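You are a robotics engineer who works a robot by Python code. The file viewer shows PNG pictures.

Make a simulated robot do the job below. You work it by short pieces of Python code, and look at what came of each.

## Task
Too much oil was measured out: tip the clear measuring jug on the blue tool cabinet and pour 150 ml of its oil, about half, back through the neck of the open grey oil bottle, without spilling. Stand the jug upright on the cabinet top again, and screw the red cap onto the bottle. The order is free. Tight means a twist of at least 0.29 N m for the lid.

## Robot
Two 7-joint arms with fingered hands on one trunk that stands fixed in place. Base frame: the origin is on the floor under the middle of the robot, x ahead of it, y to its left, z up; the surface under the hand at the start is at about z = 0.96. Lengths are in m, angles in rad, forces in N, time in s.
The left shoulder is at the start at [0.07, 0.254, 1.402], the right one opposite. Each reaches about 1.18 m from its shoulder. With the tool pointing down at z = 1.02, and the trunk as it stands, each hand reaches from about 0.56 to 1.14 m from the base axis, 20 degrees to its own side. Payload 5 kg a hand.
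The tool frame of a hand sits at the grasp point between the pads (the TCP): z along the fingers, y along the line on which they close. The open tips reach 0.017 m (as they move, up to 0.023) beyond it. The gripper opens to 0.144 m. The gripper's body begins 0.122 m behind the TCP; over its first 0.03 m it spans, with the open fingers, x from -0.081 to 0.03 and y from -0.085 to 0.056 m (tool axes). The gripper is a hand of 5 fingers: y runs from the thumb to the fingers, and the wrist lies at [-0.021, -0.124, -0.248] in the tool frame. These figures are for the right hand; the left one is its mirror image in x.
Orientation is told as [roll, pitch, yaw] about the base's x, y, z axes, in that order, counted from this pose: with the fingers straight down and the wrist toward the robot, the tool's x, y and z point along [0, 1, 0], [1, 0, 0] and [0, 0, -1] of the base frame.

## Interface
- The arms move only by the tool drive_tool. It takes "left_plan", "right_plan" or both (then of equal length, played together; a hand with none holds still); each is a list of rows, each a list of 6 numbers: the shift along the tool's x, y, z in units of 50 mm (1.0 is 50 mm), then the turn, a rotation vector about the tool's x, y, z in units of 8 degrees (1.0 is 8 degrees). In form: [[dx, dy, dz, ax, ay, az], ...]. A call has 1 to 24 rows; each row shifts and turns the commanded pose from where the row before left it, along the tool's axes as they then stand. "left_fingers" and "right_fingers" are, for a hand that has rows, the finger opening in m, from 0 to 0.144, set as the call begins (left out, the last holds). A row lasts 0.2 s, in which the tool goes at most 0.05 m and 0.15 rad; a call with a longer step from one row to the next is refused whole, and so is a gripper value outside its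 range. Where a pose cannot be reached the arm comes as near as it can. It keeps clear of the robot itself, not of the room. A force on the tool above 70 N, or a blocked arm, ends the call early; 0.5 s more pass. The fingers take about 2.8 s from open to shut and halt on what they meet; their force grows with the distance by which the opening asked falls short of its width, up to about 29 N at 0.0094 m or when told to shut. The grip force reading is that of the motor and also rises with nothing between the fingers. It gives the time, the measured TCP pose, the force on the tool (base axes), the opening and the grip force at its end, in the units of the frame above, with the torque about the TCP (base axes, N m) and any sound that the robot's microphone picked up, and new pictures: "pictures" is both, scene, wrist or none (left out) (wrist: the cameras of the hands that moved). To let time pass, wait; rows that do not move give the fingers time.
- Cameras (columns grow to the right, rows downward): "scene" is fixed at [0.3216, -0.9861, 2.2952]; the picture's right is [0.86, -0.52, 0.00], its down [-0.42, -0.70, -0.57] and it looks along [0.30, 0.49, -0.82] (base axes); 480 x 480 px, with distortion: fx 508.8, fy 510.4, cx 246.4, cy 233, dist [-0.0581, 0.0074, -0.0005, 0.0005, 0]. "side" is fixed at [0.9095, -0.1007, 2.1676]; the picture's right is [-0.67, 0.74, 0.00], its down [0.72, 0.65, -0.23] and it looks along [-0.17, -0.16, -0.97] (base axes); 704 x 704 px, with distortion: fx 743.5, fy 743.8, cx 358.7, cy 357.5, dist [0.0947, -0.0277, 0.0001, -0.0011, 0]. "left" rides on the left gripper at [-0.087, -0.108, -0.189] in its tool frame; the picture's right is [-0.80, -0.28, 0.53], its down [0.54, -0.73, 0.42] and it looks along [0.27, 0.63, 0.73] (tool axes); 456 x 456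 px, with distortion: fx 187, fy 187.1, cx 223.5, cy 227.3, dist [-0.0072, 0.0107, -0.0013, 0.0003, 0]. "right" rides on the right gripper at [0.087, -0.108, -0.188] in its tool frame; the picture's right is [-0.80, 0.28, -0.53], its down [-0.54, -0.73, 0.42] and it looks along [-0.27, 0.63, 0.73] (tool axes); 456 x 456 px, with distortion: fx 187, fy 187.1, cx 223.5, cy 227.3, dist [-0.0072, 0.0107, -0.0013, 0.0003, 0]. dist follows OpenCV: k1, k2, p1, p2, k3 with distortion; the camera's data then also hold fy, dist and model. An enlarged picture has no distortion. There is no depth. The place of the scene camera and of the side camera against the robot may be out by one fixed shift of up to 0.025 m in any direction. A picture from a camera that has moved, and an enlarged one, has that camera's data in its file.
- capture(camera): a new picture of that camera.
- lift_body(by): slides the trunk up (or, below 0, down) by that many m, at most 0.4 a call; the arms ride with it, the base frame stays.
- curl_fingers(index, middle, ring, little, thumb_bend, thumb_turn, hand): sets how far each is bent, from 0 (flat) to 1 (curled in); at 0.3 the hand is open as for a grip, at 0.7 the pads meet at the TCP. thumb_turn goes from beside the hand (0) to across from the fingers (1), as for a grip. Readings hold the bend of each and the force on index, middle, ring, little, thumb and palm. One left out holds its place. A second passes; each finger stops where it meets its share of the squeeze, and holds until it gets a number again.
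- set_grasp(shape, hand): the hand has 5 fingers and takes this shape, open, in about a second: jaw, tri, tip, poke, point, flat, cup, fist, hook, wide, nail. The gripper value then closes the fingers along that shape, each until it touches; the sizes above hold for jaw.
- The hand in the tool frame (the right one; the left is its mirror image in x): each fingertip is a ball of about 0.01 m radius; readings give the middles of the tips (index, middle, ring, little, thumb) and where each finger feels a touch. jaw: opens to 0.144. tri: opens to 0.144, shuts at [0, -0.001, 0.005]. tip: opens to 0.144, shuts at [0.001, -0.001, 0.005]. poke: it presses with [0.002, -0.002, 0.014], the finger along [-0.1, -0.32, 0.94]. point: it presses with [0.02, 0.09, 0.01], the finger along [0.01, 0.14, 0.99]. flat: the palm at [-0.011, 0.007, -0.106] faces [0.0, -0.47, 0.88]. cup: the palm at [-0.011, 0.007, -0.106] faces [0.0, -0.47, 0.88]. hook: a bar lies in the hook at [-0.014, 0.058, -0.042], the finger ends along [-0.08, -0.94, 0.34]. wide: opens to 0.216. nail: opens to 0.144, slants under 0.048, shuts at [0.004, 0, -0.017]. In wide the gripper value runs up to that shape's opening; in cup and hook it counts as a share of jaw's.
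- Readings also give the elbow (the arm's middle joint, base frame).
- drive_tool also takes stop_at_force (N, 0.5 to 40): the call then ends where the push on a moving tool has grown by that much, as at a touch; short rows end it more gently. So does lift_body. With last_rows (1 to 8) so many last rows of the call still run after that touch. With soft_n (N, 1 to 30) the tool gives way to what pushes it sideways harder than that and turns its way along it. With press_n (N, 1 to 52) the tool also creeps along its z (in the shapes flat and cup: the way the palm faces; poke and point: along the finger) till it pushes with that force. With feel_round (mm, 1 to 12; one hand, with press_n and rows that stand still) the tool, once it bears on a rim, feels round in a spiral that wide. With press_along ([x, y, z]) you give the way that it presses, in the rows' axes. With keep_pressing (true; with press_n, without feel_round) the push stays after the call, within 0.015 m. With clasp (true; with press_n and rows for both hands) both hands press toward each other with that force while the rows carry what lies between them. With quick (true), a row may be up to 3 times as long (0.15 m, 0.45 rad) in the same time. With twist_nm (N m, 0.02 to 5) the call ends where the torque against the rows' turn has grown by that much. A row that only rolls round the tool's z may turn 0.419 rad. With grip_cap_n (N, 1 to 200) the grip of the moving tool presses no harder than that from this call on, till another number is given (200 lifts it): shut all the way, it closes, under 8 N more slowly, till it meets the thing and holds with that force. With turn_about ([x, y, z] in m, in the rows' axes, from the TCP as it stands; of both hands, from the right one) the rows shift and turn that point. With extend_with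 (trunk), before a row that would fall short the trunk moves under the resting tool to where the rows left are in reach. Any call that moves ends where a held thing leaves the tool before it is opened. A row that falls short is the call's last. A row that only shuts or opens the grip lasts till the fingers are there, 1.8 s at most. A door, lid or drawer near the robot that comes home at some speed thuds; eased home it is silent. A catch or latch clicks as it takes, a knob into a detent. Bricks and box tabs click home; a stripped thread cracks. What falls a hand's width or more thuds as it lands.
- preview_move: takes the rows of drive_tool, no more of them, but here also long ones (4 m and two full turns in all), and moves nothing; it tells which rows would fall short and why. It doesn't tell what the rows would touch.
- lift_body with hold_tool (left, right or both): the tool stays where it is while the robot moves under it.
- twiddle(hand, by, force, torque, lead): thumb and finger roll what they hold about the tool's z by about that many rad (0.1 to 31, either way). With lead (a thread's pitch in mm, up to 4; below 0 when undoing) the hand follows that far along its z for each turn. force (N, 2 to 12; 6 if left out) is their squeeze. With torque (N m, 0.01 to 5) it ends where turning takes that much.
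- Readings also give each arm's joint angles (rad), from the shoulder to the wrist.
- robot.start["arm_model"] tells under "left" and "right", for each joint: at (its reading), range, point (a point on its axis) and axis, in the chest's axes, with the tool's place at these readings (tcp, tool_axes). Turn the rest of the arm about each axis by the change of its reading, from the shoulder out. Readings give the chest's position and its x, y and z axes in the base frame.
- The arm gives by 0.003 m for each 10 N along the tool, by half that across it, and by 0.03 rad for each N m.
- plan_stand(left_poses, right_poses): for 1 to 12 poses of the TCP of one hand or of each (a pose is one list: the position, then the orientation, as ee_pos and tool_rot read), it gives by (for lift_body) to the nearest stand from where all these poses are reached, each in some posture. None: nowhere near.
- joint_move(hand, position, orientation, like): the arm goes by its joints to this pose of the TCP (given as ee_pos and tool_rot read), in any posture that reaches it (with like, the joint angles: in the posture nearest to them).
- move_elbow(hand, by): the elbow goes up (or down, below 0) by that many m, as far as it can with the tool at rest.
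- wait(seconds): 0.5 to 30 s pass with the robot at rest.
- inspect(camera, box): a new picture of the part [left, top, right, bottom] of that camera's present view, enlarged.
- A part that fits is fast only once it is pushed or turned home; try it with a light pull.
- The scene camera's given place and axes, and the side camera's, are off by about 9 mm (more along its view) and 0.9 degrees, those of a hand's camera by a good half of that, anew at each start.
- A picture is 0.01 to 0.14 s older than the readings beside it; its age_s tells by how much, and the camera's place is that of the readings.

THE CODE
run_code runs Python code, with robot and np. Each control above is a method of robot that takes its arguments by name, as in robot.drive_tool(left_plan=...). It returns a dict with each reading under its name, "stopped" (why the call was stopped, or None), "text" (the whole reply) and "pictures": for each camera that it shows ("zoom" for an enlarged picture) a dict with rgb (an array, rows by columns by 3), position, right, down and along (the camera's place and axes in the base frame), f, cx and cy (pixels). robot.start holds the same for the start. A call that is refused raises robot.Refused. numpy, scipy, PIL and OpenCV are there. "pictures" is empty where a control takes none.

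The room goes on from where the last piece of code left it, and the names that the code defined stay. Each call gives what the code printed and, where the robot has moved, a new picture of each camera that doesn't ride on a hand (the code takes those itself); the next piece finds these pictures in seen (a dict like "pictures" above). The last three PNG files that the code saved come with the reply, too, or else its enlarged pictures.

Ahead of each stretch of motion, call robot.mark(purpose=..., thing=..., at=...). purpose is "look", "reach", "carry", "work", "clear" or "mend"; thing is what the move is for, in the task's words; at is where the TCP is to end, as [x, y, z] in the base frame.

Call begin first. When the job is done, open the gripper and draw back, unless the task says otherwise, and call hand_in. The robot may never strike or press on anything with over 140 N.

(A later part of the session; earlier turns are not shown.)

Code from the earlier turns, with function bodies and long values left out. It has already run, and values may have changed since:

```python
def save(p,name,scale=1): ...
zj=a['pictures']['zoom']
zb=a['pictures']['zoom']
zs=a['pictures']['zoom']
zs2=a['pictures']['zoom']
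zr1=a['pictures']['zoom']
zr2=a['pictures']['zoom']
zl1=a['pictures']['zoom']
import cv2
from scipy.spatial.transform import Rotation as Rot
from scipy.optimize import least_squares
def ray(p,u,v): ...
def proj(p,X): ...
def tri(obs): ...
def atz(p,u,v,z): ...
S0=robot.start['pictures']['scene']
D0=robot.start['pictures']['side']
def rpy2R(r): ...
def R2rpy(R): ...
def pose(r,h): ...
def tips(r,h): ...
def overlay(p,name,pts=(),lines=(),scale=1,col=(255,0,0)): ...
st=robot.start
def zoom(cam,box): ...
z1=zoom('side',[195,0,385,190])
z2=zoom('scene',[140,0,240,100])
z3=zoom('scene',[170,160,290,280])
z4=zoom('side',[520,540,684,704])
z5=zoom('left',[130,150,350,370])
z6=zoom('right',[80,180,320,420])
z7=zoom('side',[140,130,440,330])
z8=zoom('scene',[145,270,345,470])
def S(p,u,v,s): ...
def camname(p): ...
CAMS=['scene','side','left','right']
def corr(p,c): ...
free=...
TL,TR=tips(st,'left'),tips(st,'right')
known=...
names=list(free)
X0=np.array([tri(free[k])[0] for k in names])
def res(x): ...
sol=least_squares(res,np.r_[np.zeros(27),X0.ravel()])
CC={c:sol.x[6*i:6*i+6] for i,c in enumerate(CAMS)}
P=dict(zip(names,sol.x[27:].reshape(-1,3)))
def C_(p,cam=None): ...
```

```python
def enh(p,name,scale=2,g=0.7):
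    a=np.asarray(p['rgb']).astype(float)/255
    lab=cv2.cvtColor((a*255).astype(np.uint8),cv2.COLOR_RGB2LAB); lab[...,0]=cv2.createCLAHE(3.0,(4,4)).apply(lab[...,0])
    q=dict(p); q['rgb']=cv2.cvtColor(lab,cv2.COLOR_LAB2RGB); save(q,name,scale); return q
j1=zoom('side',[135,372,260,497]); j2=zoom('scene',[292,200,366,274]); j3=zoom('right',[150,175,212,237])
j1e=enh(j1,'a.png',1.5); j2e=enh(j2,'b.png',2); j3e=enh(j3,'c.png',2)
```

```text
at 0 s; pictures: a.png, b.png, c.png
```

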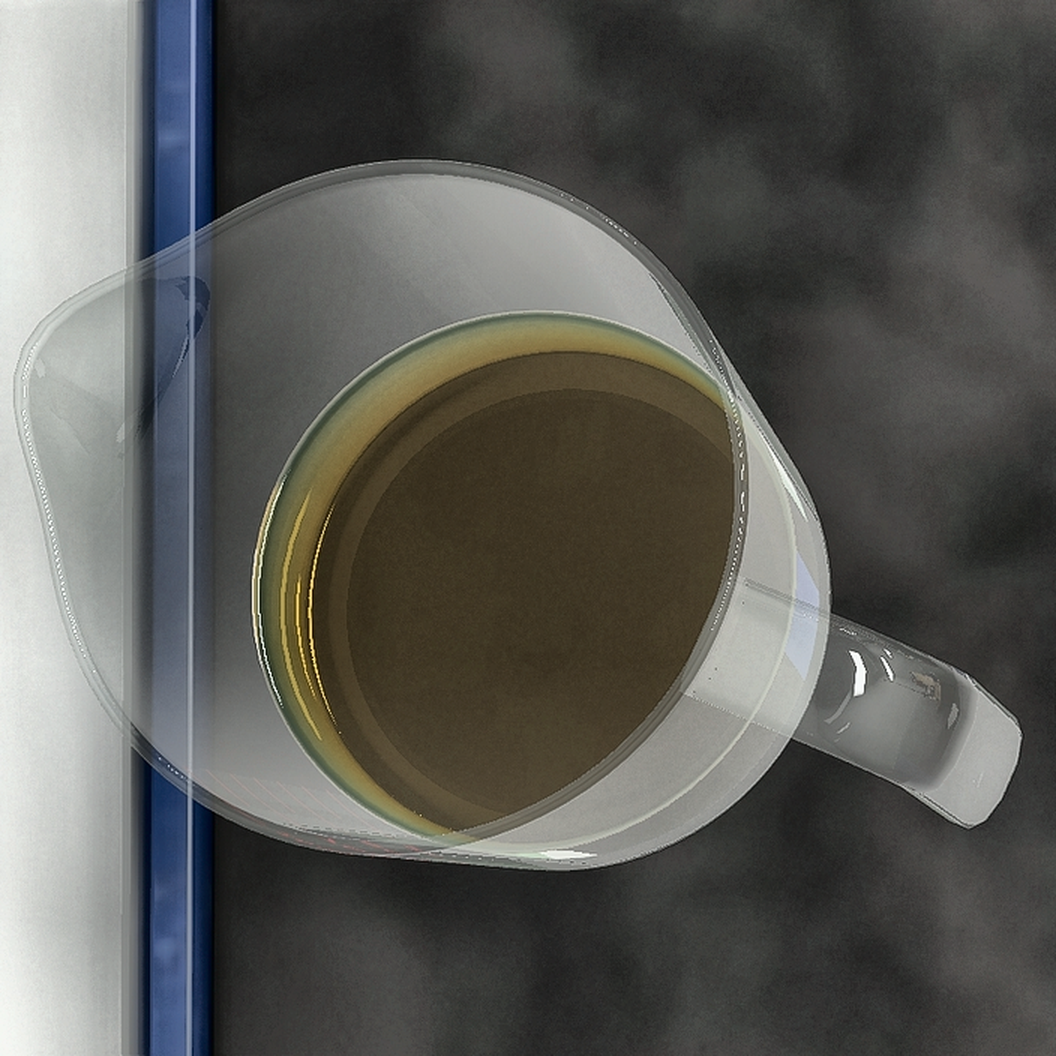

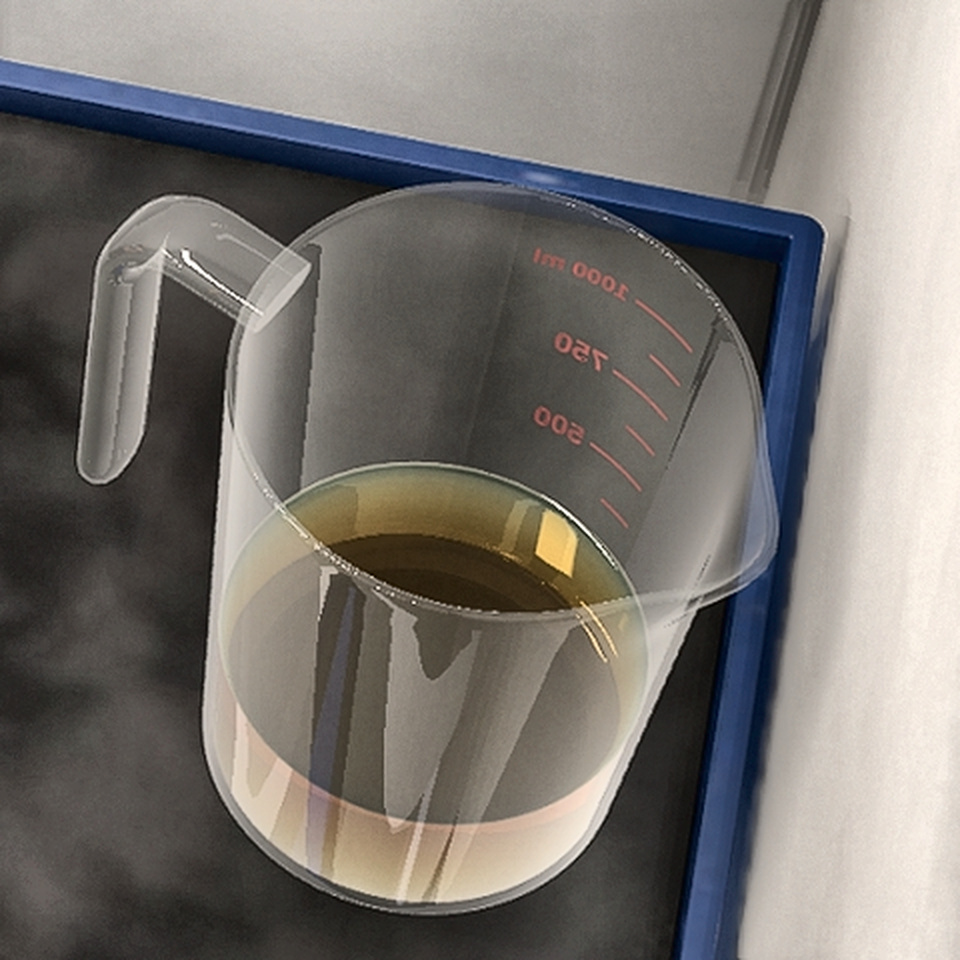

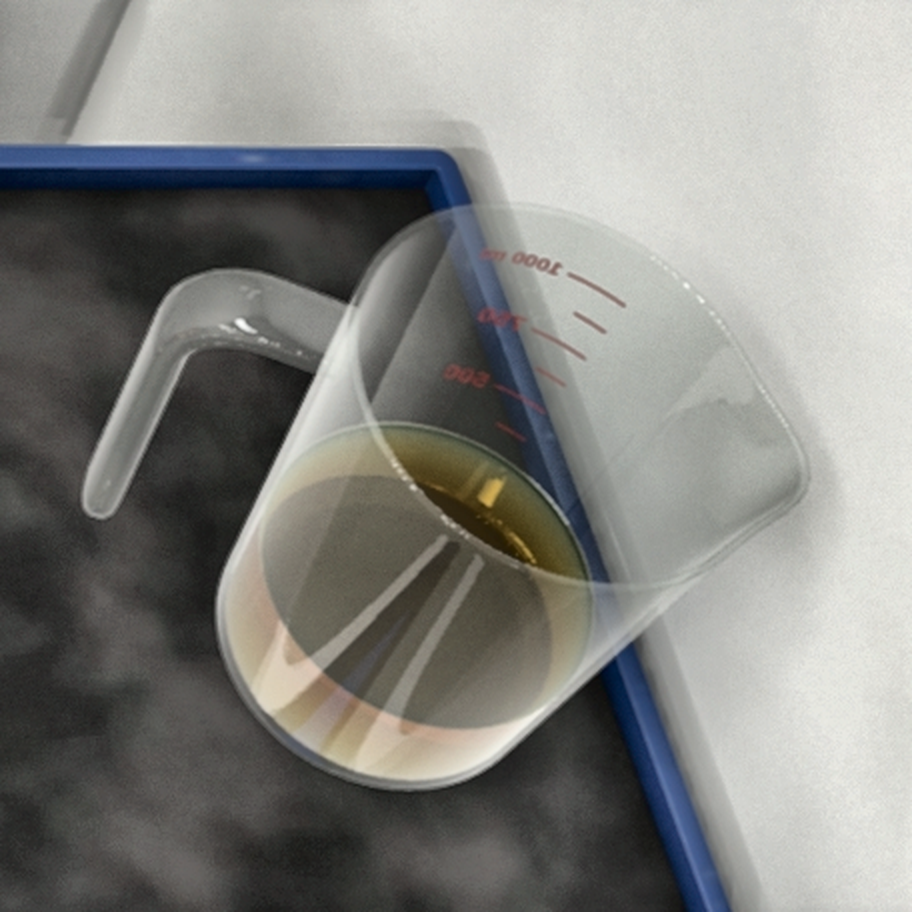

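```python
def fitcirc(obs,x0,fix=None):
    rs=[ray(C_(p),u,v) for p,u,v in obs]
    def f(x):
        r=[]
        for o,d in rs:
            X=o+d*(x[2]-o[2])/d[2]; r.append(np.hypot(*(X[:2]-x[:2]))-x[3])
        if fix: r+=[(x[i]-v)*10 for i,v in fix.items()]
        return r
    s=least_squares(f,x0); return s.x,np.abs(s.fun).max()
def O(p,s,l): return [S(p,u,v,s) for u,v in l]
rim=O(j1,1.5,[(420,159),(520,176),(600,216),(700,320),(747,470),(722,622),(650,738),(540,812),(400,845),(250,820),(140,750),(300,181)])+O(j2,2,[(475,181),(380,197),(290,250),(228,350),(262,487),(350,577),(450,614),(560,623),(640,229),(720,307)])+O(j3,2,[(500,202),(420,222),(355,300),(362,400),(420,496),(520,567),(620,588),(600,222)])
print('rim',fitcirc(rim,[.98,-.39,1.1,.06]))
liq=O(j1,1.5,[(540,311),(400,348),(290,455),(252,590),(290,725),(400,820),(680,356),(797,580),(740,738),(640,820)])+O(j2,2,[(400,461),(300,489),(224,640),(520,492),(620,575),(648,670),(300,790),(480,832)])+O(j3,2,[(385,422),(500,460),(590,580),(300,450),(480,730)])
print('liq',fitcirc(liq,[.98,-.39,1.0,.05]))
base=O(j1,1.5,[(831,600),(800,725),(700,827),(570,870)])+O(j2,2,[(203,740),(250,835),(340,897),(440,915),(550,880)])+O(j3,2,[(216,620),(250,705),(320,766),(410,791),(480,772)])
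print('base',fitcirc(base,[.98,-.39,.96,.05]))
for nm,o in {'1000':[S(j2,664,322,2),S(j3,597,286,2)],'750':[S(j2,642,391,2),S(j3,560,340,2)],'500':[S(j2,617,463,2),S(j3,522,396,2)],'375':[S(j2,615,512,2),S(j3,511,431,2)],
 'spout':[S(j1,22,350,1.5),S(j2,771,567,2),S(j3,805,490,2)],'htip':[S(j1,995,775,1.5),S(j2,103,475,2),S(j3,100,507,2),(zl1,378,138)],'hcorner':[S(j2,135,235,2),S(j3,185,300,2)],'hroot':[S(j1,715,635,1.5),S(j2,282,292,2),S(j3,340,337,2)]}.items():
    print(nm,tri([(C_(p),u,v) for p,u,v in o]))
b1=zoom('side',[312,440,412,540]); save(b1,'a.png',1.5)
b2=zoom('right',[80,150,135,205]); enh(b2,'b.png',2)
b3=zoom('left',[362,195,437,270]); enh(b3,'c.png',2)
```

```text
rim (array([ 0.9759, -0.3888,  1.1043,  0.0595]), np.float64(0.0013551384582557516))
liq (array([ 0.9758, -0.3884,  1.001 ,  0.051 ]), np.float64(0.0021551944955637697))
base (array([ 0.9762, -0.3884,  0.9612,  0.0507]), np.float64(0.0004313105271296358))
1000 (array([ 1.0341, -0.3809,  1.0813]), array([0.0004, 0.0004]))
750 (array([ 1.0325, -0.3814,  1.0551]), array([0.0003, 0.0003]))
500 (array([ 1.0301, -0.3819,  1.0276]), array([0.0002, 0.0002]))
375 (array([ 1.03  , -0.3853,  1.0112]), array([0.0002, 0.0002]))
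spout (array([ 1.0006, -0.4567,  1.1005]), array([0.0005, 0.0018, 0.0019]))
htip (array([ 0.9441, -0.3021,  0.99  ]), array([0.0027, 0.0022, 0.0017, 0.0044]))
hcorner (array([ 0.9456, -0.297 ,  1.0823]), array([0.002, 0.002]))
hroot (array([ 0.9574, -0.334 ,  1.093 ]), array([0.0008, 0.001 , 0.0015]))
at 0 s; pictures: a.png, b.png, c.png
```

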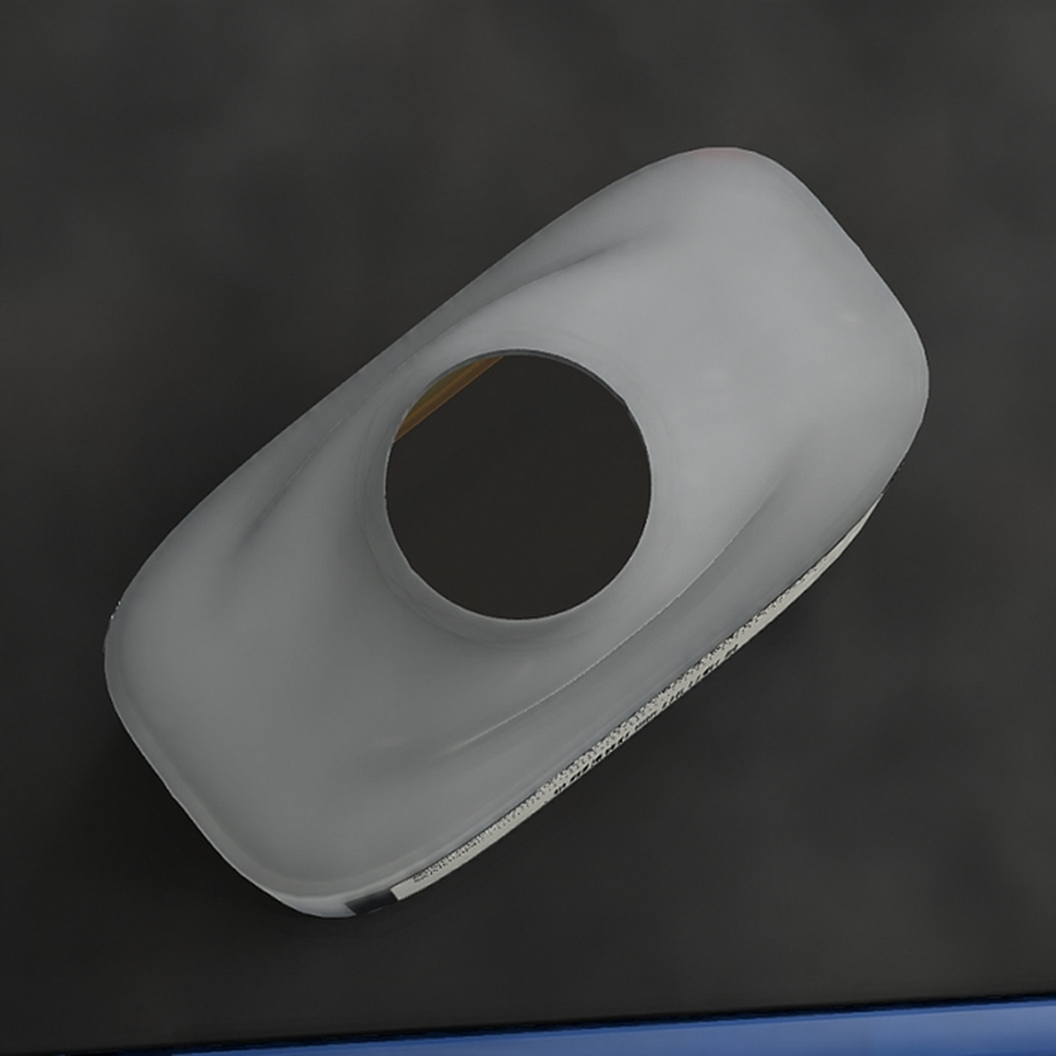

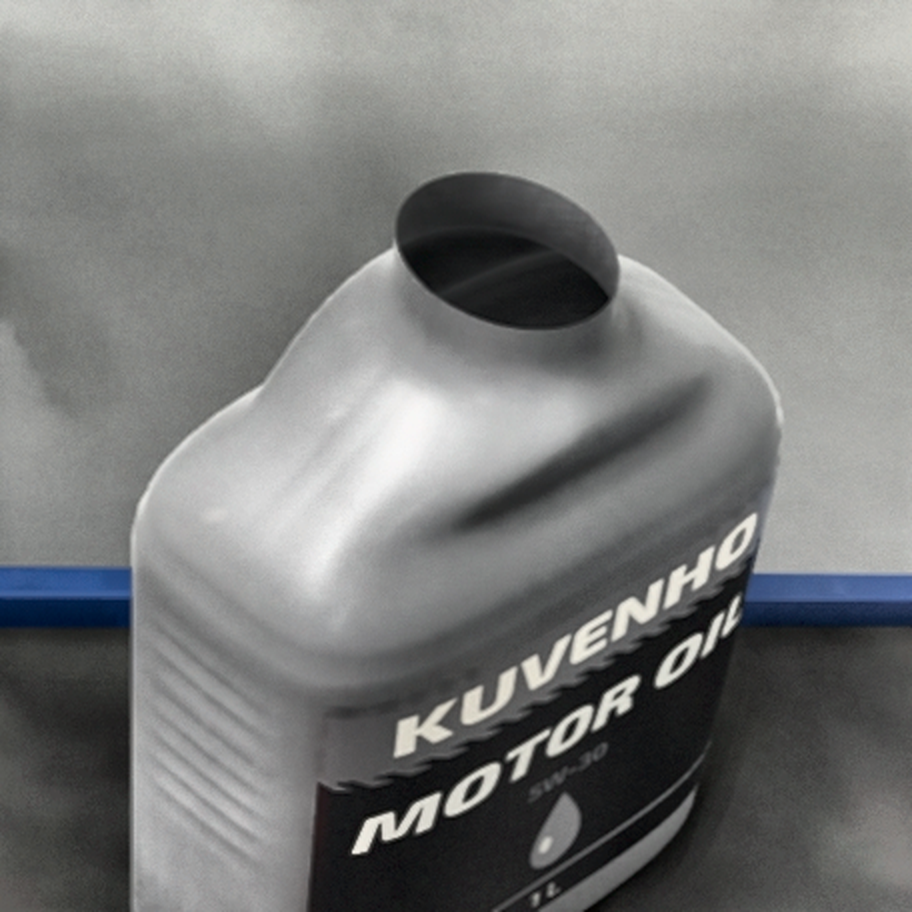

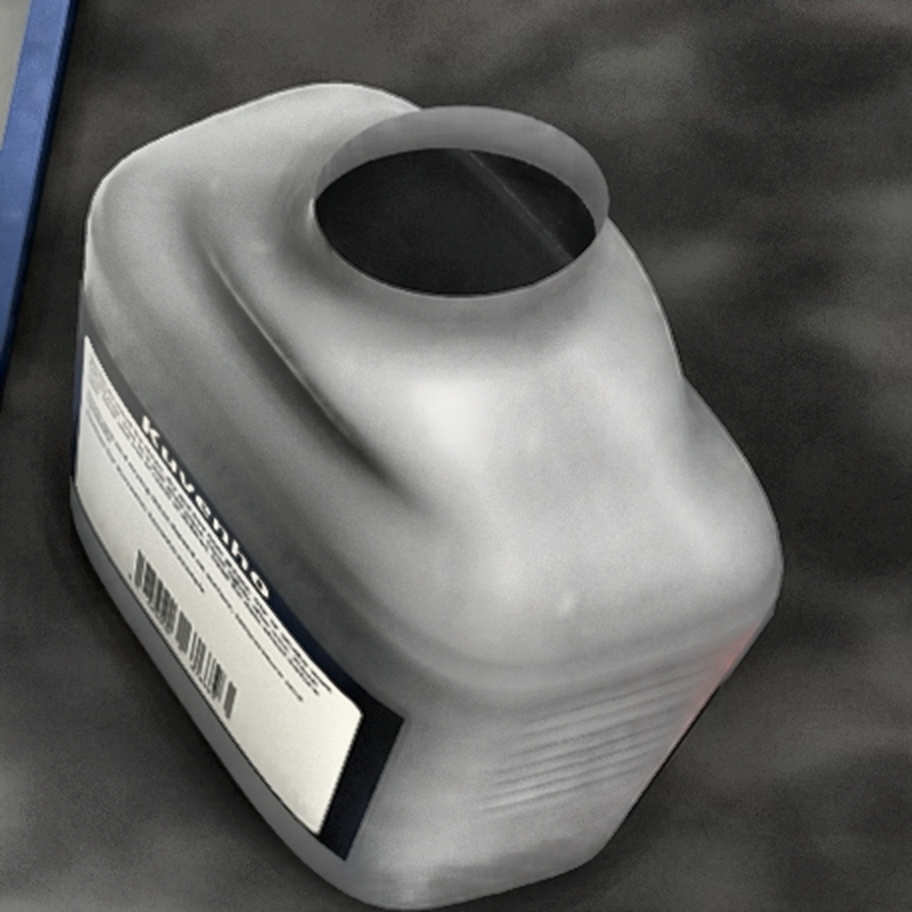

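```python
neck=O(b1,1.5,[(515,348),(385,485),(520,619),(652,485),(612,388),(425,390),(425,580),(612,582)])+O(b2,2,[(470,171),(395,232),(440,298),(535,330),(619,275),(570,200)])+O(b3,2,[(465,106),(314,205),(450,297),(609,200),(560,128),(360,135),(560,268)])
print('neck',fitcirc(neck,[.866,-.14,1.17,.017]))
for uv in [(720,147),(790,180),(860,260),(928,370),(890,480),(640,720),(420,885),(320,917),(200,830),(105,660),(150,560),(400,345),(600,190)]:
    print(uv,atz(C_(b1),*S(b1,*uv,1.5)[1:],1.11))
print('bottle base',atz(C_(zr1),238,284,0.96),atz(C_(zr1),198,250,0.96),atz(C_(zl1),285,369,0.96),atz(C_(zl1),328,357,0.96))
print('shoulder corner',tri([(C_(b2),*S(b2,212,515,2)[1:]),(C_(b3),*S(b3,567,603,2)[1:]),(C_(b1),*S(b1,850,320,1.5)[1:])]))
capo=O(zb,1,[(399,77),(349,127),(450,127),(400,177)])+O(zs2,1,[(143,332),(113,354),(171,354),(142,378)])
print('cap',fitcirc(capo,[.74,-.2,.98,.018]))
# jug volume vs tilt
g=0.001
xs,ys,zs_=np.meshgrid(np.arange(-.06,.075,g)+g/2,np.arange(-.06,.06,g)+g/2,np.arange(0.963,1.104,g)+g/2,indexing='ij')
rr=0.0487+(zs_-0.963)/(0.141)*0.0088
az=np.arctan2(ys,xs)
def vols(sp):
    r2=rr+sp*np.exp(-(az/0.35)**2)*np.clip((zs_-1.07)/0.034,0,1)**1.5
    m=np.hypot(xs,ys)<r2
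    return xs[m],zs_[m]
for sp,lip in ((0.0135,(0.071,1.1015)),(0.0,(0.0575,1.104))):
    X_,Z_=vols(sp)
    out=[]
    for t in range(50,90,2):
        a=np.radians(t); h=Z_*np.cos(a)-X_*np.sin(a); hl=lip[1]*np.cos(a)-lip[0]*np.sin(a)
        out.append((t,int((h<hl).sum()*g**3*1e6)))
    print(out); print([int((Z_<z).sum()*1e-3) for z in (1.001,1.0112,1.0276,1.0551,1.0813)])
```

```text
neck (array([ 0.8662, -0.1408,  1.1714,  0.017 ]), np.float64(0.0007667264647009328))
(720, 147) [ 0.8109 -0.1529  1.11  ]
(790, 180) [ 0.8079 -0.1428  1.11  ]
(860, 260) [ 0.8098 -0.1286  1.11  ]
(928, 370) [ 0.8148 -0.112   1.11  ]
(890, 480) [ 0.8293 -0.1063  1.11  ]
(640, 720) [ 0.8755 -0.1105  1.11  ]
(420, 885) [ 0.9111 -0.1181  1.11  ]
(320, 917) [ 0.923  -0.1253  1.11  ]
(200, 830) [ 0.9252 -0.1448  1.11  ]
(105, 660) [ 0.9172 -0.1693  1.11  ]
(150, 560) [ 0.9034 -0.1736  1.11  ]
(400, 345) [ 0.8597 -0.1676  1.11  ]
(600, 190) [ 0.8261 -0.1612  1.11  ]
bottle base [ 0.812  -0.1482  0.96  ] [ 0.8208 -0.1069  0.96  ] [ 0.8146 -0.1158  0.96  ] [ 0.809  -0.1479  0.96  ]
shoulder corner (array([ 0.818 , -0.124 ,  1.1232]), array([0.0003, 0.0004, 0.    ]))
cap (array([ 0.7423, -0.2072,  0.9811,  0.0186]), np.float64(0.000728654389399435))
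[(50, 450), (52, 402), (54, 355), (56, 310), (58, 267), (60, 227), (62, 190), (64, 155), (66, 124), (68, 95), (70, 69), (72, 47), (74, 29), (76, 14), (78, 4), (80, 0), (82, 0), (84, 0), (86, 0), (88, 0)]
[297, 380, 525, 769, 1019]
[(50, 612), (52, 570), (54, 525), (56, 479), (58, 433), (60, 389), (62, 345), (64, 304), (66, 264), (68, 226), (70, 191), (72, 157), (74, 125), (76, 97), (78, 70), (80, 47), (82, 27), (84, 11), (86, 0), (88, 0)]
[297, 380, 525, 769, 1018]
at 0 s; pictures: none, as the robot has not moved
```

```python
def onplane(p,u,v,h,r,xt):
    o,d=ray(C_(p),u,v); P0,R=pose(r,h); o=R.T@(o-P0); d=R.T@d
    return o+d*(xt-o[0])/d[0]
for uv in [(300,170),(350,200),(400,216),(440,210),(470,140),(517,301),(544,364),(197,458),(224,349),(300,230),(180,250)]:
    print('L',uv,onplane(*S(z2,*uv,1.5),'left',st,-0.015))
for uv in [(250,320),(330,325),(420,322),(510,312),(570,345)]:
    print('R',uv,onplane(*S(z3,*uv,1.5),'right',st,-0.072))
def Rgrip(phi,s):
    phi,s=np.radians([phi,s]); f=np.array([np.cos(phi),np.sin(phi),0]); z=f*np.sin(s)-np.array([0,0,1])*np.cos(s)
    y=np.array([-f[1],f[0],0]); return np.c_[np.cross(y,z),y,z]
JC=np.array([0.976,-0.3886]); NECK=np.array([0.8662,-0.1408,1.1714])
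Rg=Rgrip(-70.5,50); Pg=np.r_[JC,1.07]
print(Rg,R2rpy(Rg))
LIP=np.array([1.0006,-0.4567,1.1015]); lip_t=Rg.T@(LIP-Pg); print('lip in tool',lip_t)
fdir=np.array([np.cos(np.radians(-70.5)),np.sin(np.radians(-70.5)),0])
for a,z in [(0.06,1.104),(0.085,1.097),(0.098,1.088),(0.103,1.07),(0.097,0.99)]: print(Rg.T@(np.r_[JC,z]-a*fdir-Pg))
def pourpose(t,lip,phi=-70.5):
    R=Rgrip(phi,50-t); return lip-R@lip_t,R
lp=NECK-0.005*fdir+[0,0,0.012]
ps=[(Pg,Rg),(Pg+[0,0,0.1],Rg),pourpose(55,lp),pourpose(75,lp)]
print([np.round(p,3) for p,R in ps])
print(robot.plan_stand(left_poses=[list(p)+list(R2rpy(R)) for p,R in ps]))
```

```text
L (300, 170) [-0.015  -0.0188 -0.1286]
L (350, 200) [-0.015  -0.0002 -0.1102]
L (400, 216) [-0.015   0.0195 -0.0968]
L (440, 210) [-0.015   0.0362 -0.0936]
L (470, 140) [-0.015   0.0508 -0.1176]
L (517, 301) [-0.015   0.0664 -0.0438]
L (544, 364) [-0.015   0.0768 -0.0115]
L (197, 458) [-0.015  -0.0746 -0.0261]
L (224, 349) [-0.015  -0.0576 -0.0678]
L (300, 230) [-0.015  -0.0214 -0.1051]
L (180, 250) [-0.015  -0.0692 -0.1135]
R (250, 320) [-0.072  -0.0549 -0.154 ]
R (330, 325) [-0.072  -0.03   -0.1342]
R (420, 322) [-0.072  -0.0002 -0.1148]
R (510, 312) [-0.072   0.0312 -0.0979]
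R (570, 345) [-0.072   0.054  -0.0648]
[[-0.2146  0.9426  0.2557]
 [ 0.6059  0.3338 -0.7221]
 [-0.766   0.     -0.6428]] [-0.8727  0.      0.3403]
lip in tool [-0.0707  0.0005  0.0352]
[ 0.0125  0.     -0.0678]
[ 0.034   0.     -0.0825]
[ 0.0492 -0.     -0.0866]
[ 0.0662 -0.     -0.0789]
[ 0.1236 -0.     -0.0229]
[array([ 0.976, -0.389,  1.07 ]), array([ 0.976, -0.389,  1.17 ]), array([ 0.842, -0.073,  1.225]), array([ 0.848, -0.09 ,  1.245])]
{'stopped': None, 'text': 'by: None', 'by': None, 'pictures': {}}
at 0 s; pictures: scene, side
```

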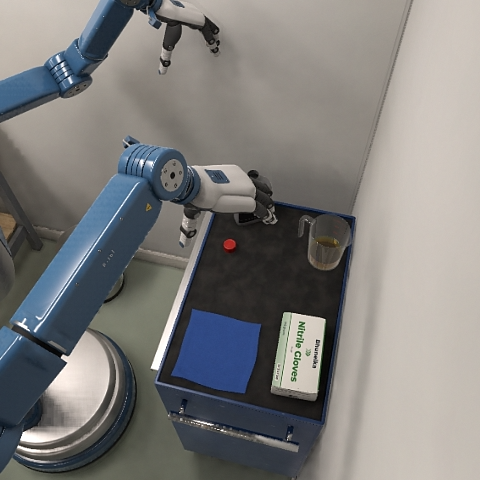

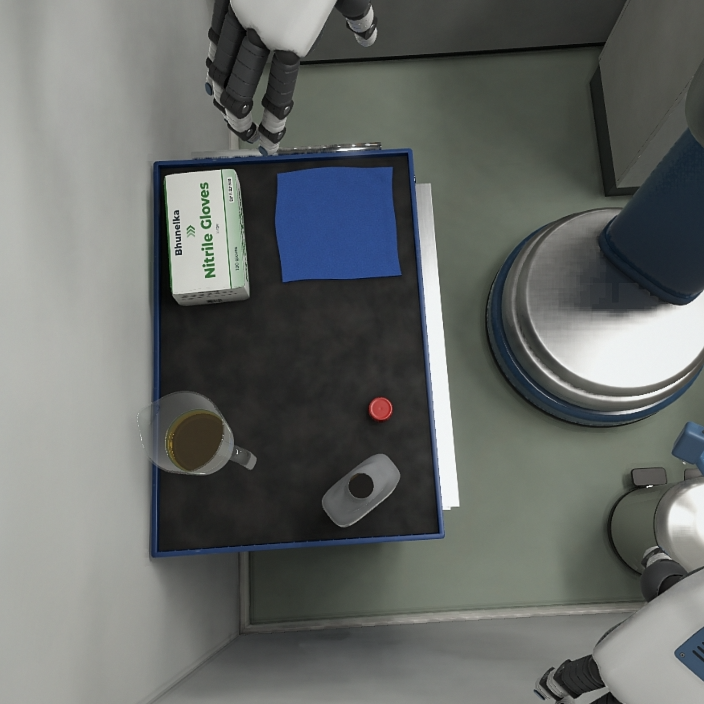

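```python
AM=st['arm_model']; CH0=np.array(st['chest position']); CHA=np.array(st['chest axes']).T
def fk(h,q,dz=0,allp=False):
    m=AM[h]; R=np.eye(3); t=np.zeros(3); P_=[];A_=[]
    for i in range(7):
        a=np.array(m['axis'][i]);a=a/np.linalg.norm(a);p=np.array(m['point'][i])
        P_.append(R@p+t);A_.append(R@a)
        Ri=Rot.from_rotvec(a*(q[i]-m['at'][i])).as_matrix()
        t=t+R@(p-Ri@p); R=R@Ri
    p=R@np.array(m['tcp'])+t; T=R@np.array(m['tool_axes']).T
    w=lambda v:CHA@v+CH0+[0,0,dz]
    if allp: return w(p),CHA@T,np.array([w(x) for x in P_]),np.array([CHA@a for a in A_])
    return w(p),CHA@T
print(fk('left',AM['left']['at']),pose(st,'left')[0]); print(fk('right',AM['right']['at'])[0],pose(st,'right')[0])
OFF={h:pose(st,h)[0]-fk(h,AM[h]['at'])[0] for h in ('left','right')}
def ik(h,p,R,dz=0,q0=None,marg=0.03,it=80):
    lo,hi=np.array(AM[h]['range']).T; lo=lo+marg;hi=hi-marg
    q=np.clip(np.array(AM[h]['at'] if q0 is None else q0,float),lo,hi)
    def f(q):
        pp,T=fk(h,q,dz); return np.r_[pp+OFF[h]-p,0.3*Rot.from_matrix(T@R.T).as_rotvec()]
    def J(q):
        pp,T,P_,A_=fk(h,q,dz,True); return np.r_[np.cross(A_,pp-P_).T,0.3*A_.T]
    s=least_squares(f,np.clip(q,lo+1e-6,hi-1e-6),J,bounds=(lo,hi),max_nfev=it)
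    return s.x,np.linalg.norm(s.fun)
for p,R in ps:
    print(p,robot.plan_stand(left_poses=[list(p)+list(R2rpy(R))])['text'])
    for dz in (0,-.15,-.3): print('  ',dz,*ik('left',p,R,dz))
```

```text
(array([0.8163, 0.1372, 1.4179]), array([[-0.0009,  1.    ,  0.004 ],
       [ 1.    ,  0.001 , -0.0005],
       [-0.0005,  0.004 , -1.0001]])) [0.823  0.1332 1.4139]
[ 0.5956 -0.4365  1.4799] [ 0.6026 -0.4414  1.4765]
[ 0.976  -0.3886  1.07  ] by: None
   0 [ 1.1611 -0.3558 -1.0599  0.5608  0.2748 -0.6293  1.7541] 6.326710033645079e-08
   -0.15 [ 1.2342 -0.3614 -0.8101  0.7267  0.2544 -0.8777  1.5806] 0.0014975919264100788
   -0.3 [ 1.6366 -0.2829 -1.3218  0.6746  0.8652 -0.8746  1.7607] 4.055556296909705e-08
[ 0.976  -0.3886  1.17  ] by: None
   0 [ 1.281  -0.2969 -1.1304  0.7049  0.4239 -0.7773  1.7735] 6.57133343676315e-09
   -0.15 [ 1.6233 -0.2566 -1.475   0.7179  0.9064 -0.805   1.8632] 8.625909576735506e-08
   -0.3 [ 1.7673 -0.3704 -1.2038  0.4736  0.9596 -0.9192  1.5874] 1.4439416867384204e-07
[ 0.8416 -0.0728  1.2246] by: 0.0
   0 [ 1.2713 -0.004  -0.943   1.348   0.3635 -1.9695  1.1106] 0.0008153205515813788
   -0.15 [ 1.6594  0.0452 -1.1693  1.2252  0.8126 -1.9366  1.2211] 4.325866131643125e-06
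   -0.3 [ 1.8867 -0.0483 -1.1282  0.9472  0.8844 -1.9569  1.0597] 2.5130692457892336e-08
[ 0.8477 -0.0899  1.2452] by: 0.0
   0 [ 1.5105 -0.1725 -1.2257  0.9323  0.5221 -1.9771  0.9809] 0.009796723721349848
   -0.15 [ 1.8129 -0.195  -1.3787  0.8026  0.8491 -1.9767  0.9459] 1.2623014825619535e-08
   -0.3 [ 2.0829 -0.3714 -1.5708  0.3404  1.1131 -1.8683  0.6858] 0.007020534662691787
at 0 s; pictures: scene, side
```

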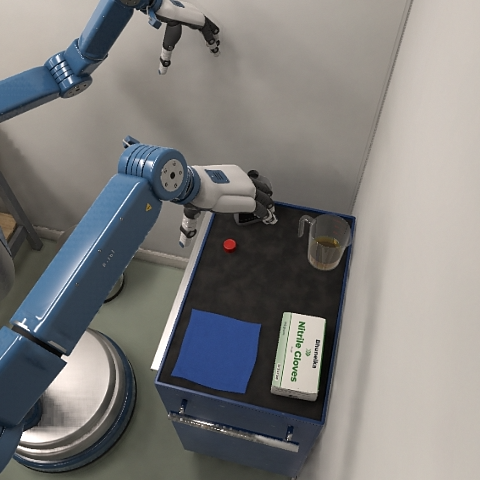

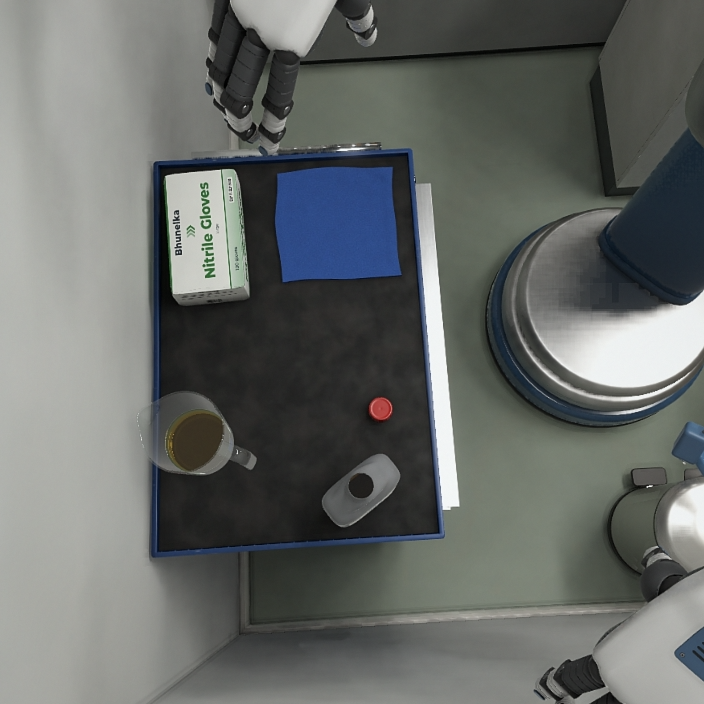

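```python
def rows_from(p0,R0,poses):
    rows=[];p,R=np.array(p0),R0
    for q,T in poses:
        d=R.T@(np.array(q)-p)/0.05; w=Rot.from_matrix(R.T@T).as_rotvec()/np.radians(8)
        rows.append([float(x) for x in np.r_[d,w]]); p,R=np.array(q),T
    return rows
pL,RL=pose(st,'left'); pR,RR=pose(st,'right')
r=robot.preview_move(left_plan=rows_from(pL,RL,[(np.array([0.9,-0.15,1.33]),Rgrip(-80,30)),(Pg+[-0.01,0.03,0.14],Rg),(Pg+[0,0,0.06],Rg),(Pg,Rg)]))
print(r['text'])
for phi in (-55,-70,-85):
  for s in (40,55,70,85):
    print(phi,s,robot.plan_stand(left_poses=[list(Pg)+list(R2rpy(Rgrip(phi,s)))])['text'])
```

```text
every row is in reach
left fingertips at the last pose, as now bent (base frame): [[1.055, -0.369, 1.076], [1.051, -0.355, 1.056], [1.045, -0.336, 1.043], [1.031, -0.305, 1.042], [0.898, -0.417, 1.07]]
-55 40 by: None
-55 55 by: None
-55 70 by: -0.3
-55 85 by: -0.3
-70 40 by: None
-70 55 by: None
-70 70 by: -0.2
-70 85 by: -0.3
-85 40 by: None
-85 55 by: None
-85 70 by: None
-85 85 by: None
at 0 s; pictures: scene, side
```

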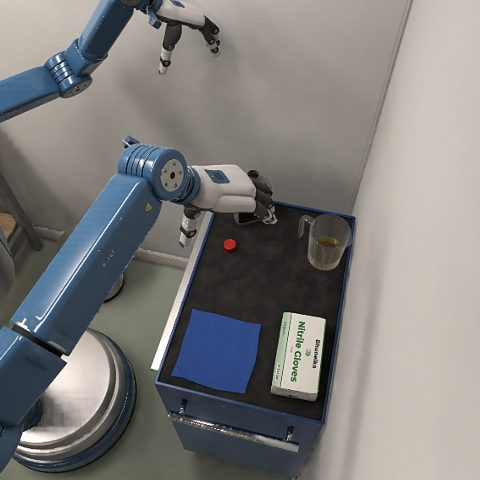

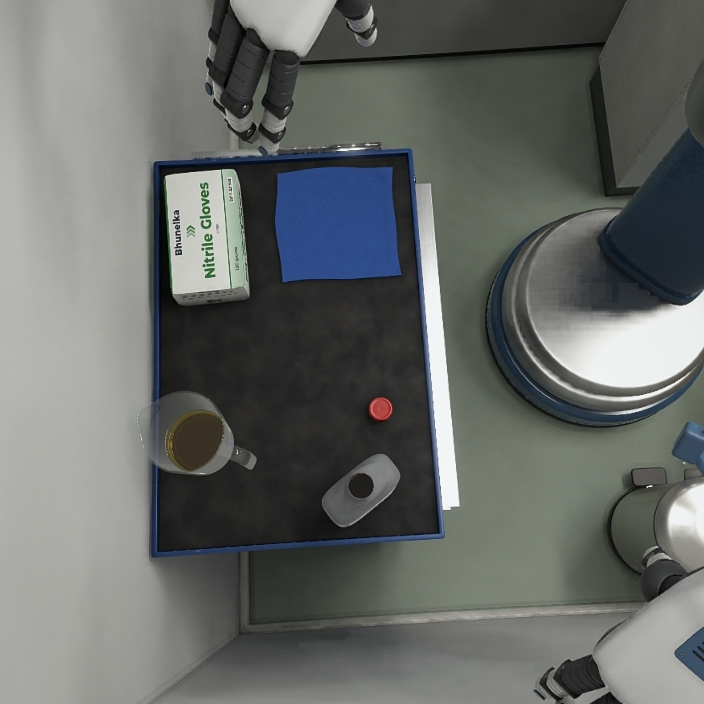

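```python
from scipy.optimize import minimize
def best(h,p,R,dz,q0):
    lo,hi=np.array(AM[h]['range']).T
    a,b=0.0,0.6; qb=None
    for _ in range(6):
        m=(a+b)/2; q,e=ik(h,p,R,dz,q0 if qb is None else qb,marg=m,it=60)
        if e<3e-4: a=m;qb=q
        else: b=m
    return round(a,2),qb
q0=[1.5,-0.2,-1.2,0.8,0.6,-1.2,1.4]
import time;t=time.time()
for dz in (0,-0.1,-0.2):
    print('dz',dz,'grasp',best('left',Pg,Rg,dz,q0),'lift',best('left',Pg+[-0.03,0.05,0.23],Rg,dz,q0)[0])
    for phi in (-40,-55,-70,-85,-100,-120):
        print('   ',phi,[best('left',*pourpose(tt,NECK+[0,0,.012],phi),dz,q0)[0] for tt in (55,66,76)])
print(time.time()-t)
```

```text
dz 0 grasp (0.08, array([ 1.3177, -0.3171, -1.5708,  0.5607,  0.6118, -0.5579,  2.0216])) lift 0.29
    -40 [0.3, 0.16, 0.0]
    -55 [0.33, 0.14, 0.1]
    -70 [0.48, 0.32, 0.14]
    -85 [0.53, 0.29, 0.29]
    -100 [0.0, 0.48, 0.29]
    -120 [0.14, 0.58, 0.52]
dz -0.1 grasp (0.13, array([ 1.3766, -0.2669, -1.3795,  0.7048,  0.5992, -0.7262,  1.9068])) lift 0.14
    -40 [0.23, 0.11, 0.0]
    -55 [0.35, 0.23, 0.06]
    -70 [0.37, 0.31, 0.19]
    -85 [0.44, 0.29, 0.31]
    -100 [0.0, 0.15, 0.29]
    -120 [0.59, 0.29, 0.5]
dz -0.2 grasp (0.15, array([ 1.5467, -0.2503, -1.4612,  0.7364,  0.8087, -0.7833,  1.898 ])) lift 0.14
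    -40 [0.19, 0.01, 0.0]
    -55 [0.33, 0.15, 0.0]
    -70 [0.33, 0.2, 0.12]
    -85 [0.29, 0.29, 0.22]
    -100 [0.29, 0.45, 0.14]
    -120 [0.29, 0.29, 0.29]
22.99005150794983
at 0 s; pictures: none, as the robot has not moved
```

```python
from scipy.spatial.transform import Slerp
def bez(ctrl,n=400):
    c=np.array(ctrl,float); t=np.linspace(0,1,n)[:,None,None]; pts=np.repeat(c[None],n,0)
    while pts.shape[1]>1: pts=(1-t)*pts[:,:-1]+t*pts[:,1:]
    return pts[:,0]
def prof(n,a=0.25,b=0.3):
    t=(np.arange(n)+.5)/n; v=np.minimum(1,np.minimum(t/a if a else 1,(1-t)/b if b else 1)); return np.cumsum(v)/v.sum()
def sstep(u,a,b):
    x=np.clip((u-a)/(b-a),0,1); return x*x*(3-2*x)
def slerp(Ra,Rb,u): return Ra@Rot.from_rotvec(u*Rot.from_matrix(Ra.T@Rb).as_rotvec()).as_matrix()
def path(ctrl,Ra,Rb,n,ra=0,rb=1,a=.25,b=.3):
    c=bez(ctrl); s=np.r_[0,np.cumsum(np.linalg.norm(np.diff(c,axis=0),axis=1))]; s/=max(s[-1],1e-9); out=[]
    for u in prof(n,a,b):
        w=np.clip((u-ra)/(rb-ra),0,1)
        out.append((np.array([np.interp(u,s,c[:,i]) for i in range(3)]),slerp(Ra,Rb,w if (ra==0 and rb==1) else sstep(u,ra,rb))))
    return out
def chk(rows):
    r=np.array(rows); return len(r),round(np.linalg.norm(r[:,:3],axis=1).max()*.05,4),round(np.linalg.norm(r[:,3:],axis=1).max()*np.radians(8),3)
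HANDL=np.array([[-.009,.082,.005,.011],[.016,.082,.006,.011],[.039,.083,0,.011],[.061,.08,-.027,.011],[0,-.083,.003,.012],[0,-.06,-.07,.018],[0,-.047,-.11,.025],[.065,.03,-.112,.018],[.065,-.01,-.137,.018],[.06,-.05,-.17,.025],[.021,-.124,-.248,.055],[.021,-.075,-.185,.05],[-.087,-.108,-.189,.025],[.061,.065,-.06,.014]])
def dbottle(X):
    a=np.radians(-9); d=X-NECK; u=d[:,0]*np.cos(a)+d[:,1]*np.sin(a); v=-d[:,0]*np.sin(a)+d[:,1]*np.cos(a)
    def box(hu,hv,top): return np.linalg.norm(np.c_[np.maximum(abs(u)-hu,0),np.maximum(abs(v)-hv,0),np.maximum(X[:,2]-top,0)],axis=1)
    return np.minimum.reduce([box(.06,.031,1.13),box(.04,.024,1.155),np.hypot(np.maximum(np.hypot(u,v)-.018,0),np.maximum(X[:,2]-NECK[2],0))])
def clear(poses,H=HANDL): return np.round([ (dbottle(p+H[:,:3]@R.T)-H[:,3]).min() for p,R in poses],3)
Ppre=Pg+np.array([-0.002,0.005,0.03])
ap=path([pL,[0.87,-0.10,1.39],[0.962,-0.35,1.32],Ppre],RL,Rg,24,0,0.85,a=.15,b=.35)
rows=rows_from(pL,RL,ap); print(chk(rows),clear(ap))
print(robot.preview_move(left_plan=rows)['text'])
lp=NECK+[0,0.005,0.012]
seq=ap[3::4]+[(Pg,Rg),(Pg+[-0.005,0.01,0.1],Rg),(Pg+[-0.04,0.08,0.23],Rgrip(-78,48)),(np.array([0.88,-0.12,1.30]),Rgrip(-90,25))]+[pourpose(t,lp,-95) for t in (45,55,65,72,78)]
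print(robot.preview_move(left_plan=rows_from(pL,RL,seq))['text'])
```

```text
(24, np.float64(0.0372), np.float64(0.091)) [0.33  0.318 0.301 0.278 0.257 0.238 0.215 0.195 0.178 0.166 0.158 0.155 0.142 0.13  0.109 0.088 0.075 0.063 0.057 0.055 0.051 0.05  0.05  0.05 ]
every row is in reach
left fingertips at the last pose, as now bent (base frame): [[1.052, -0.364, 1.106], [1.048, -0.35, 1.087], [1.043, -0.331, 1.073], [1.029, -0.3, 1.073], [0.895, -0.412, 1.1]]
every row is in reach
left fingertips at the last pose, as now bent (base frame): [[0.949, -0.101, 1.241], [0.952, -0.079, 1.252], [0.954, -0.061, 1.268], [0.952, -0.054, 1.301], [0.786, -0.08, 1.247]]
at 0 s; pictures: scene, side
```

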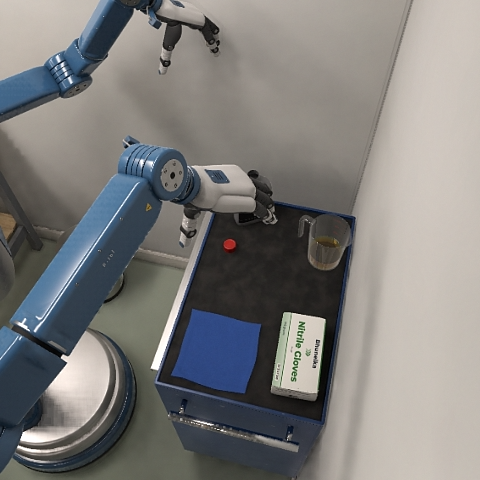

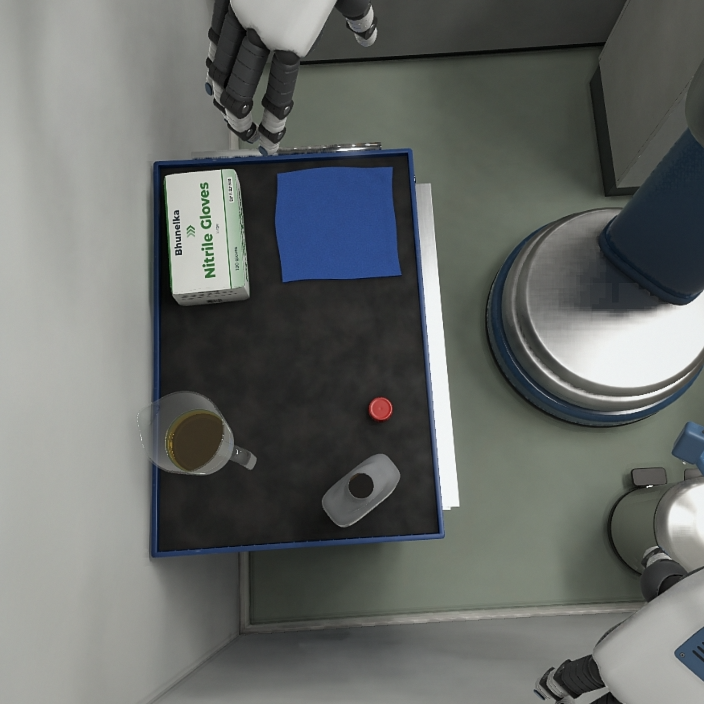

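```python
CMD={'left':(pL.copy(),RL.copy()),'right':(pR.copy(),RR.copy())}
LAST={}
def show(r,hs=('left','right')):
    for h in hs:
        if h+'_ee_pos' not in r: continue
        p,R=pose(r,h)
        print(h,'pos',p,'err mm',np.round((p-CMD[h][0])*1e3,1),'rot err deg',np.round(np.degrees(Rot.from_matrix(R@CMD[h][1].T).as_rotvec()),2))
        print('   F',r[h+'_ft_force'],'T',r[h+'_ft_torque'],'w',r[h+'_gripper_width'],'grip',r[h+'_grip_force'],'ff',r.get(h+'_finger forces'),'q',r[h+'_joint angles'])
    print('stopped:',r['stopped'],'clock',r['clock'])
def go(left=None,right=None,quiet=False,**kw):
    global LAST
    a={}
    for h,ps_ in (('left',left),('right',right)):
        if ps_ is not None: a[h+'_plan']=rows_from(*CMD[h],ps_)
    r=robot.drive_tool(**a,**kw); LAST=r
    for h,ps_ in (('left',left),('right',right)):
        if ps_ is not None:
            CMD[h]=(np.array(ps_[-1][0]),ps_[-1][1]) if not r['stopped'] else pose(r,h)
    if not quiet: show(r,[h for h,x in (('left',left),('right',right)) if x is not None])
    return r
Ppre=Pg+np.array([-0.003,0.008,0.055])
ap=path([pL,[0.87,-0.10,1.39],[0.958,-0.34,1.33],Ppre],RL,Rg,23,0,0.9,a=.15,b=.35)
print(chk(rows_from(pL,RL,ap)),clear(ap).min())
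robot.mark(purpose='reach',thing='clear measuring jug',at=[float(x) for x in Pg])
r=go(left=ap,pictures='wrist')
print(r['text'])
save(r['pictures']['left'],'a.png',2)
k1=zoom('side',[120,350,340,570]); save(k1,'b.png')
k2=zoom('scene',[230,140,380,290]); save(k2,'c.png',1.5)
```

```text
(23, np.float64(0.0377), np.float64(0.09)) 0.054
left pos [ 0.9717 -0.3788  1.1276] err mm [-1.3  1.8  2.6] rot err deg [ 0.26 -0.09 -0.02]
   F [0.6, 0.6, 0.3] T [0.04, 0.0, 0.04] w 0.1437 grip 0.2 ff [0.1, 0.0, 0.0, 0.0, 0.1, 0.1] q [1.389, -0.229, -1.543, 0.745, 0.625, -0.67, 2.042]
stopped: None clock 5.9
clock: 5.9
left_ee_pos: [0.9717, -0.3788, 1.1276]
left_tool_rot: [-0.869, -0.003, 0.34]
left_ft_force: [0.6, 0.6, 0.3]
left_ft_torque: [0.04, 0.0, 0.04]
left_gripper_width: 0.1437
left_grip_force: 0.2
left_shape: jaw
left_bend: [0.3, 0.3, 0.3, 0.3, 0.3, 0.97]
left_finger forces: [0.1, 0.0, 0.0, 0.0, 0.1, 0.1]
left_fingertips: [[-0.0094, 0.0802, 0.0056], [0.0155, 0.0813, 0.0055], [0.0391, 0.0835, 0.0], [0.0604, 0.0802, -0.027], [-0.0002, -0.0836, 0.0031]]
left_joint angles: [1.389, -0.229, -1.543, 0.745, 0.625, -0.67, 2.042]
left_elbow: [0.5115, 0.1143, 1.3206]
right_ee_pos: [0.6024, -0.4409, 1.4771]
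right_tool_rot: [0.002, 0.002, 0.0]
right_ft_force: [-0.3, -0.2, 0.2]
right_ft_torque: [-0.01, 0.02, 0.0]
right_gripper_width: 0.1439
right_grip_force: 0.1
right_shape: jaw
right_bend: [0.3, 0.3, 0.3, 0.3, 0.3, 0.97]
right_finger forces: [0.0, 0.1, 0.0, 0.0, 0.1, 0.1]
right_fingertips: [[0.0083, 0.0811, 0.0048], [-0.0165, 0.082, 0.0053], [-0.0385, 0.0825, 0.0001], [-0.0612, 0.0799, -0.026], [0.0001, -0.0835, 0.0031]]
right_joint angles: [0.04, 2.089, 0.398, 1.97, 1.876, -1.171, 0.592]
right_elbow: [0.0903, -0.6528, 1.6425]
left joints allow a turn about the tool's z of: [1.222, -0.349]
trunk travel left (down, up): [-0.5, 0.44]
chest position: [0.0079, -0.0048, 1.3972]
chest axes: [[1.0, 0.0, -0.0054], [0.0, 1.0, 0.0033], [0.0054, -0.0033, 1.0]]
at 6 s; pictures: scene, side, a.png, b.png, c.png
```

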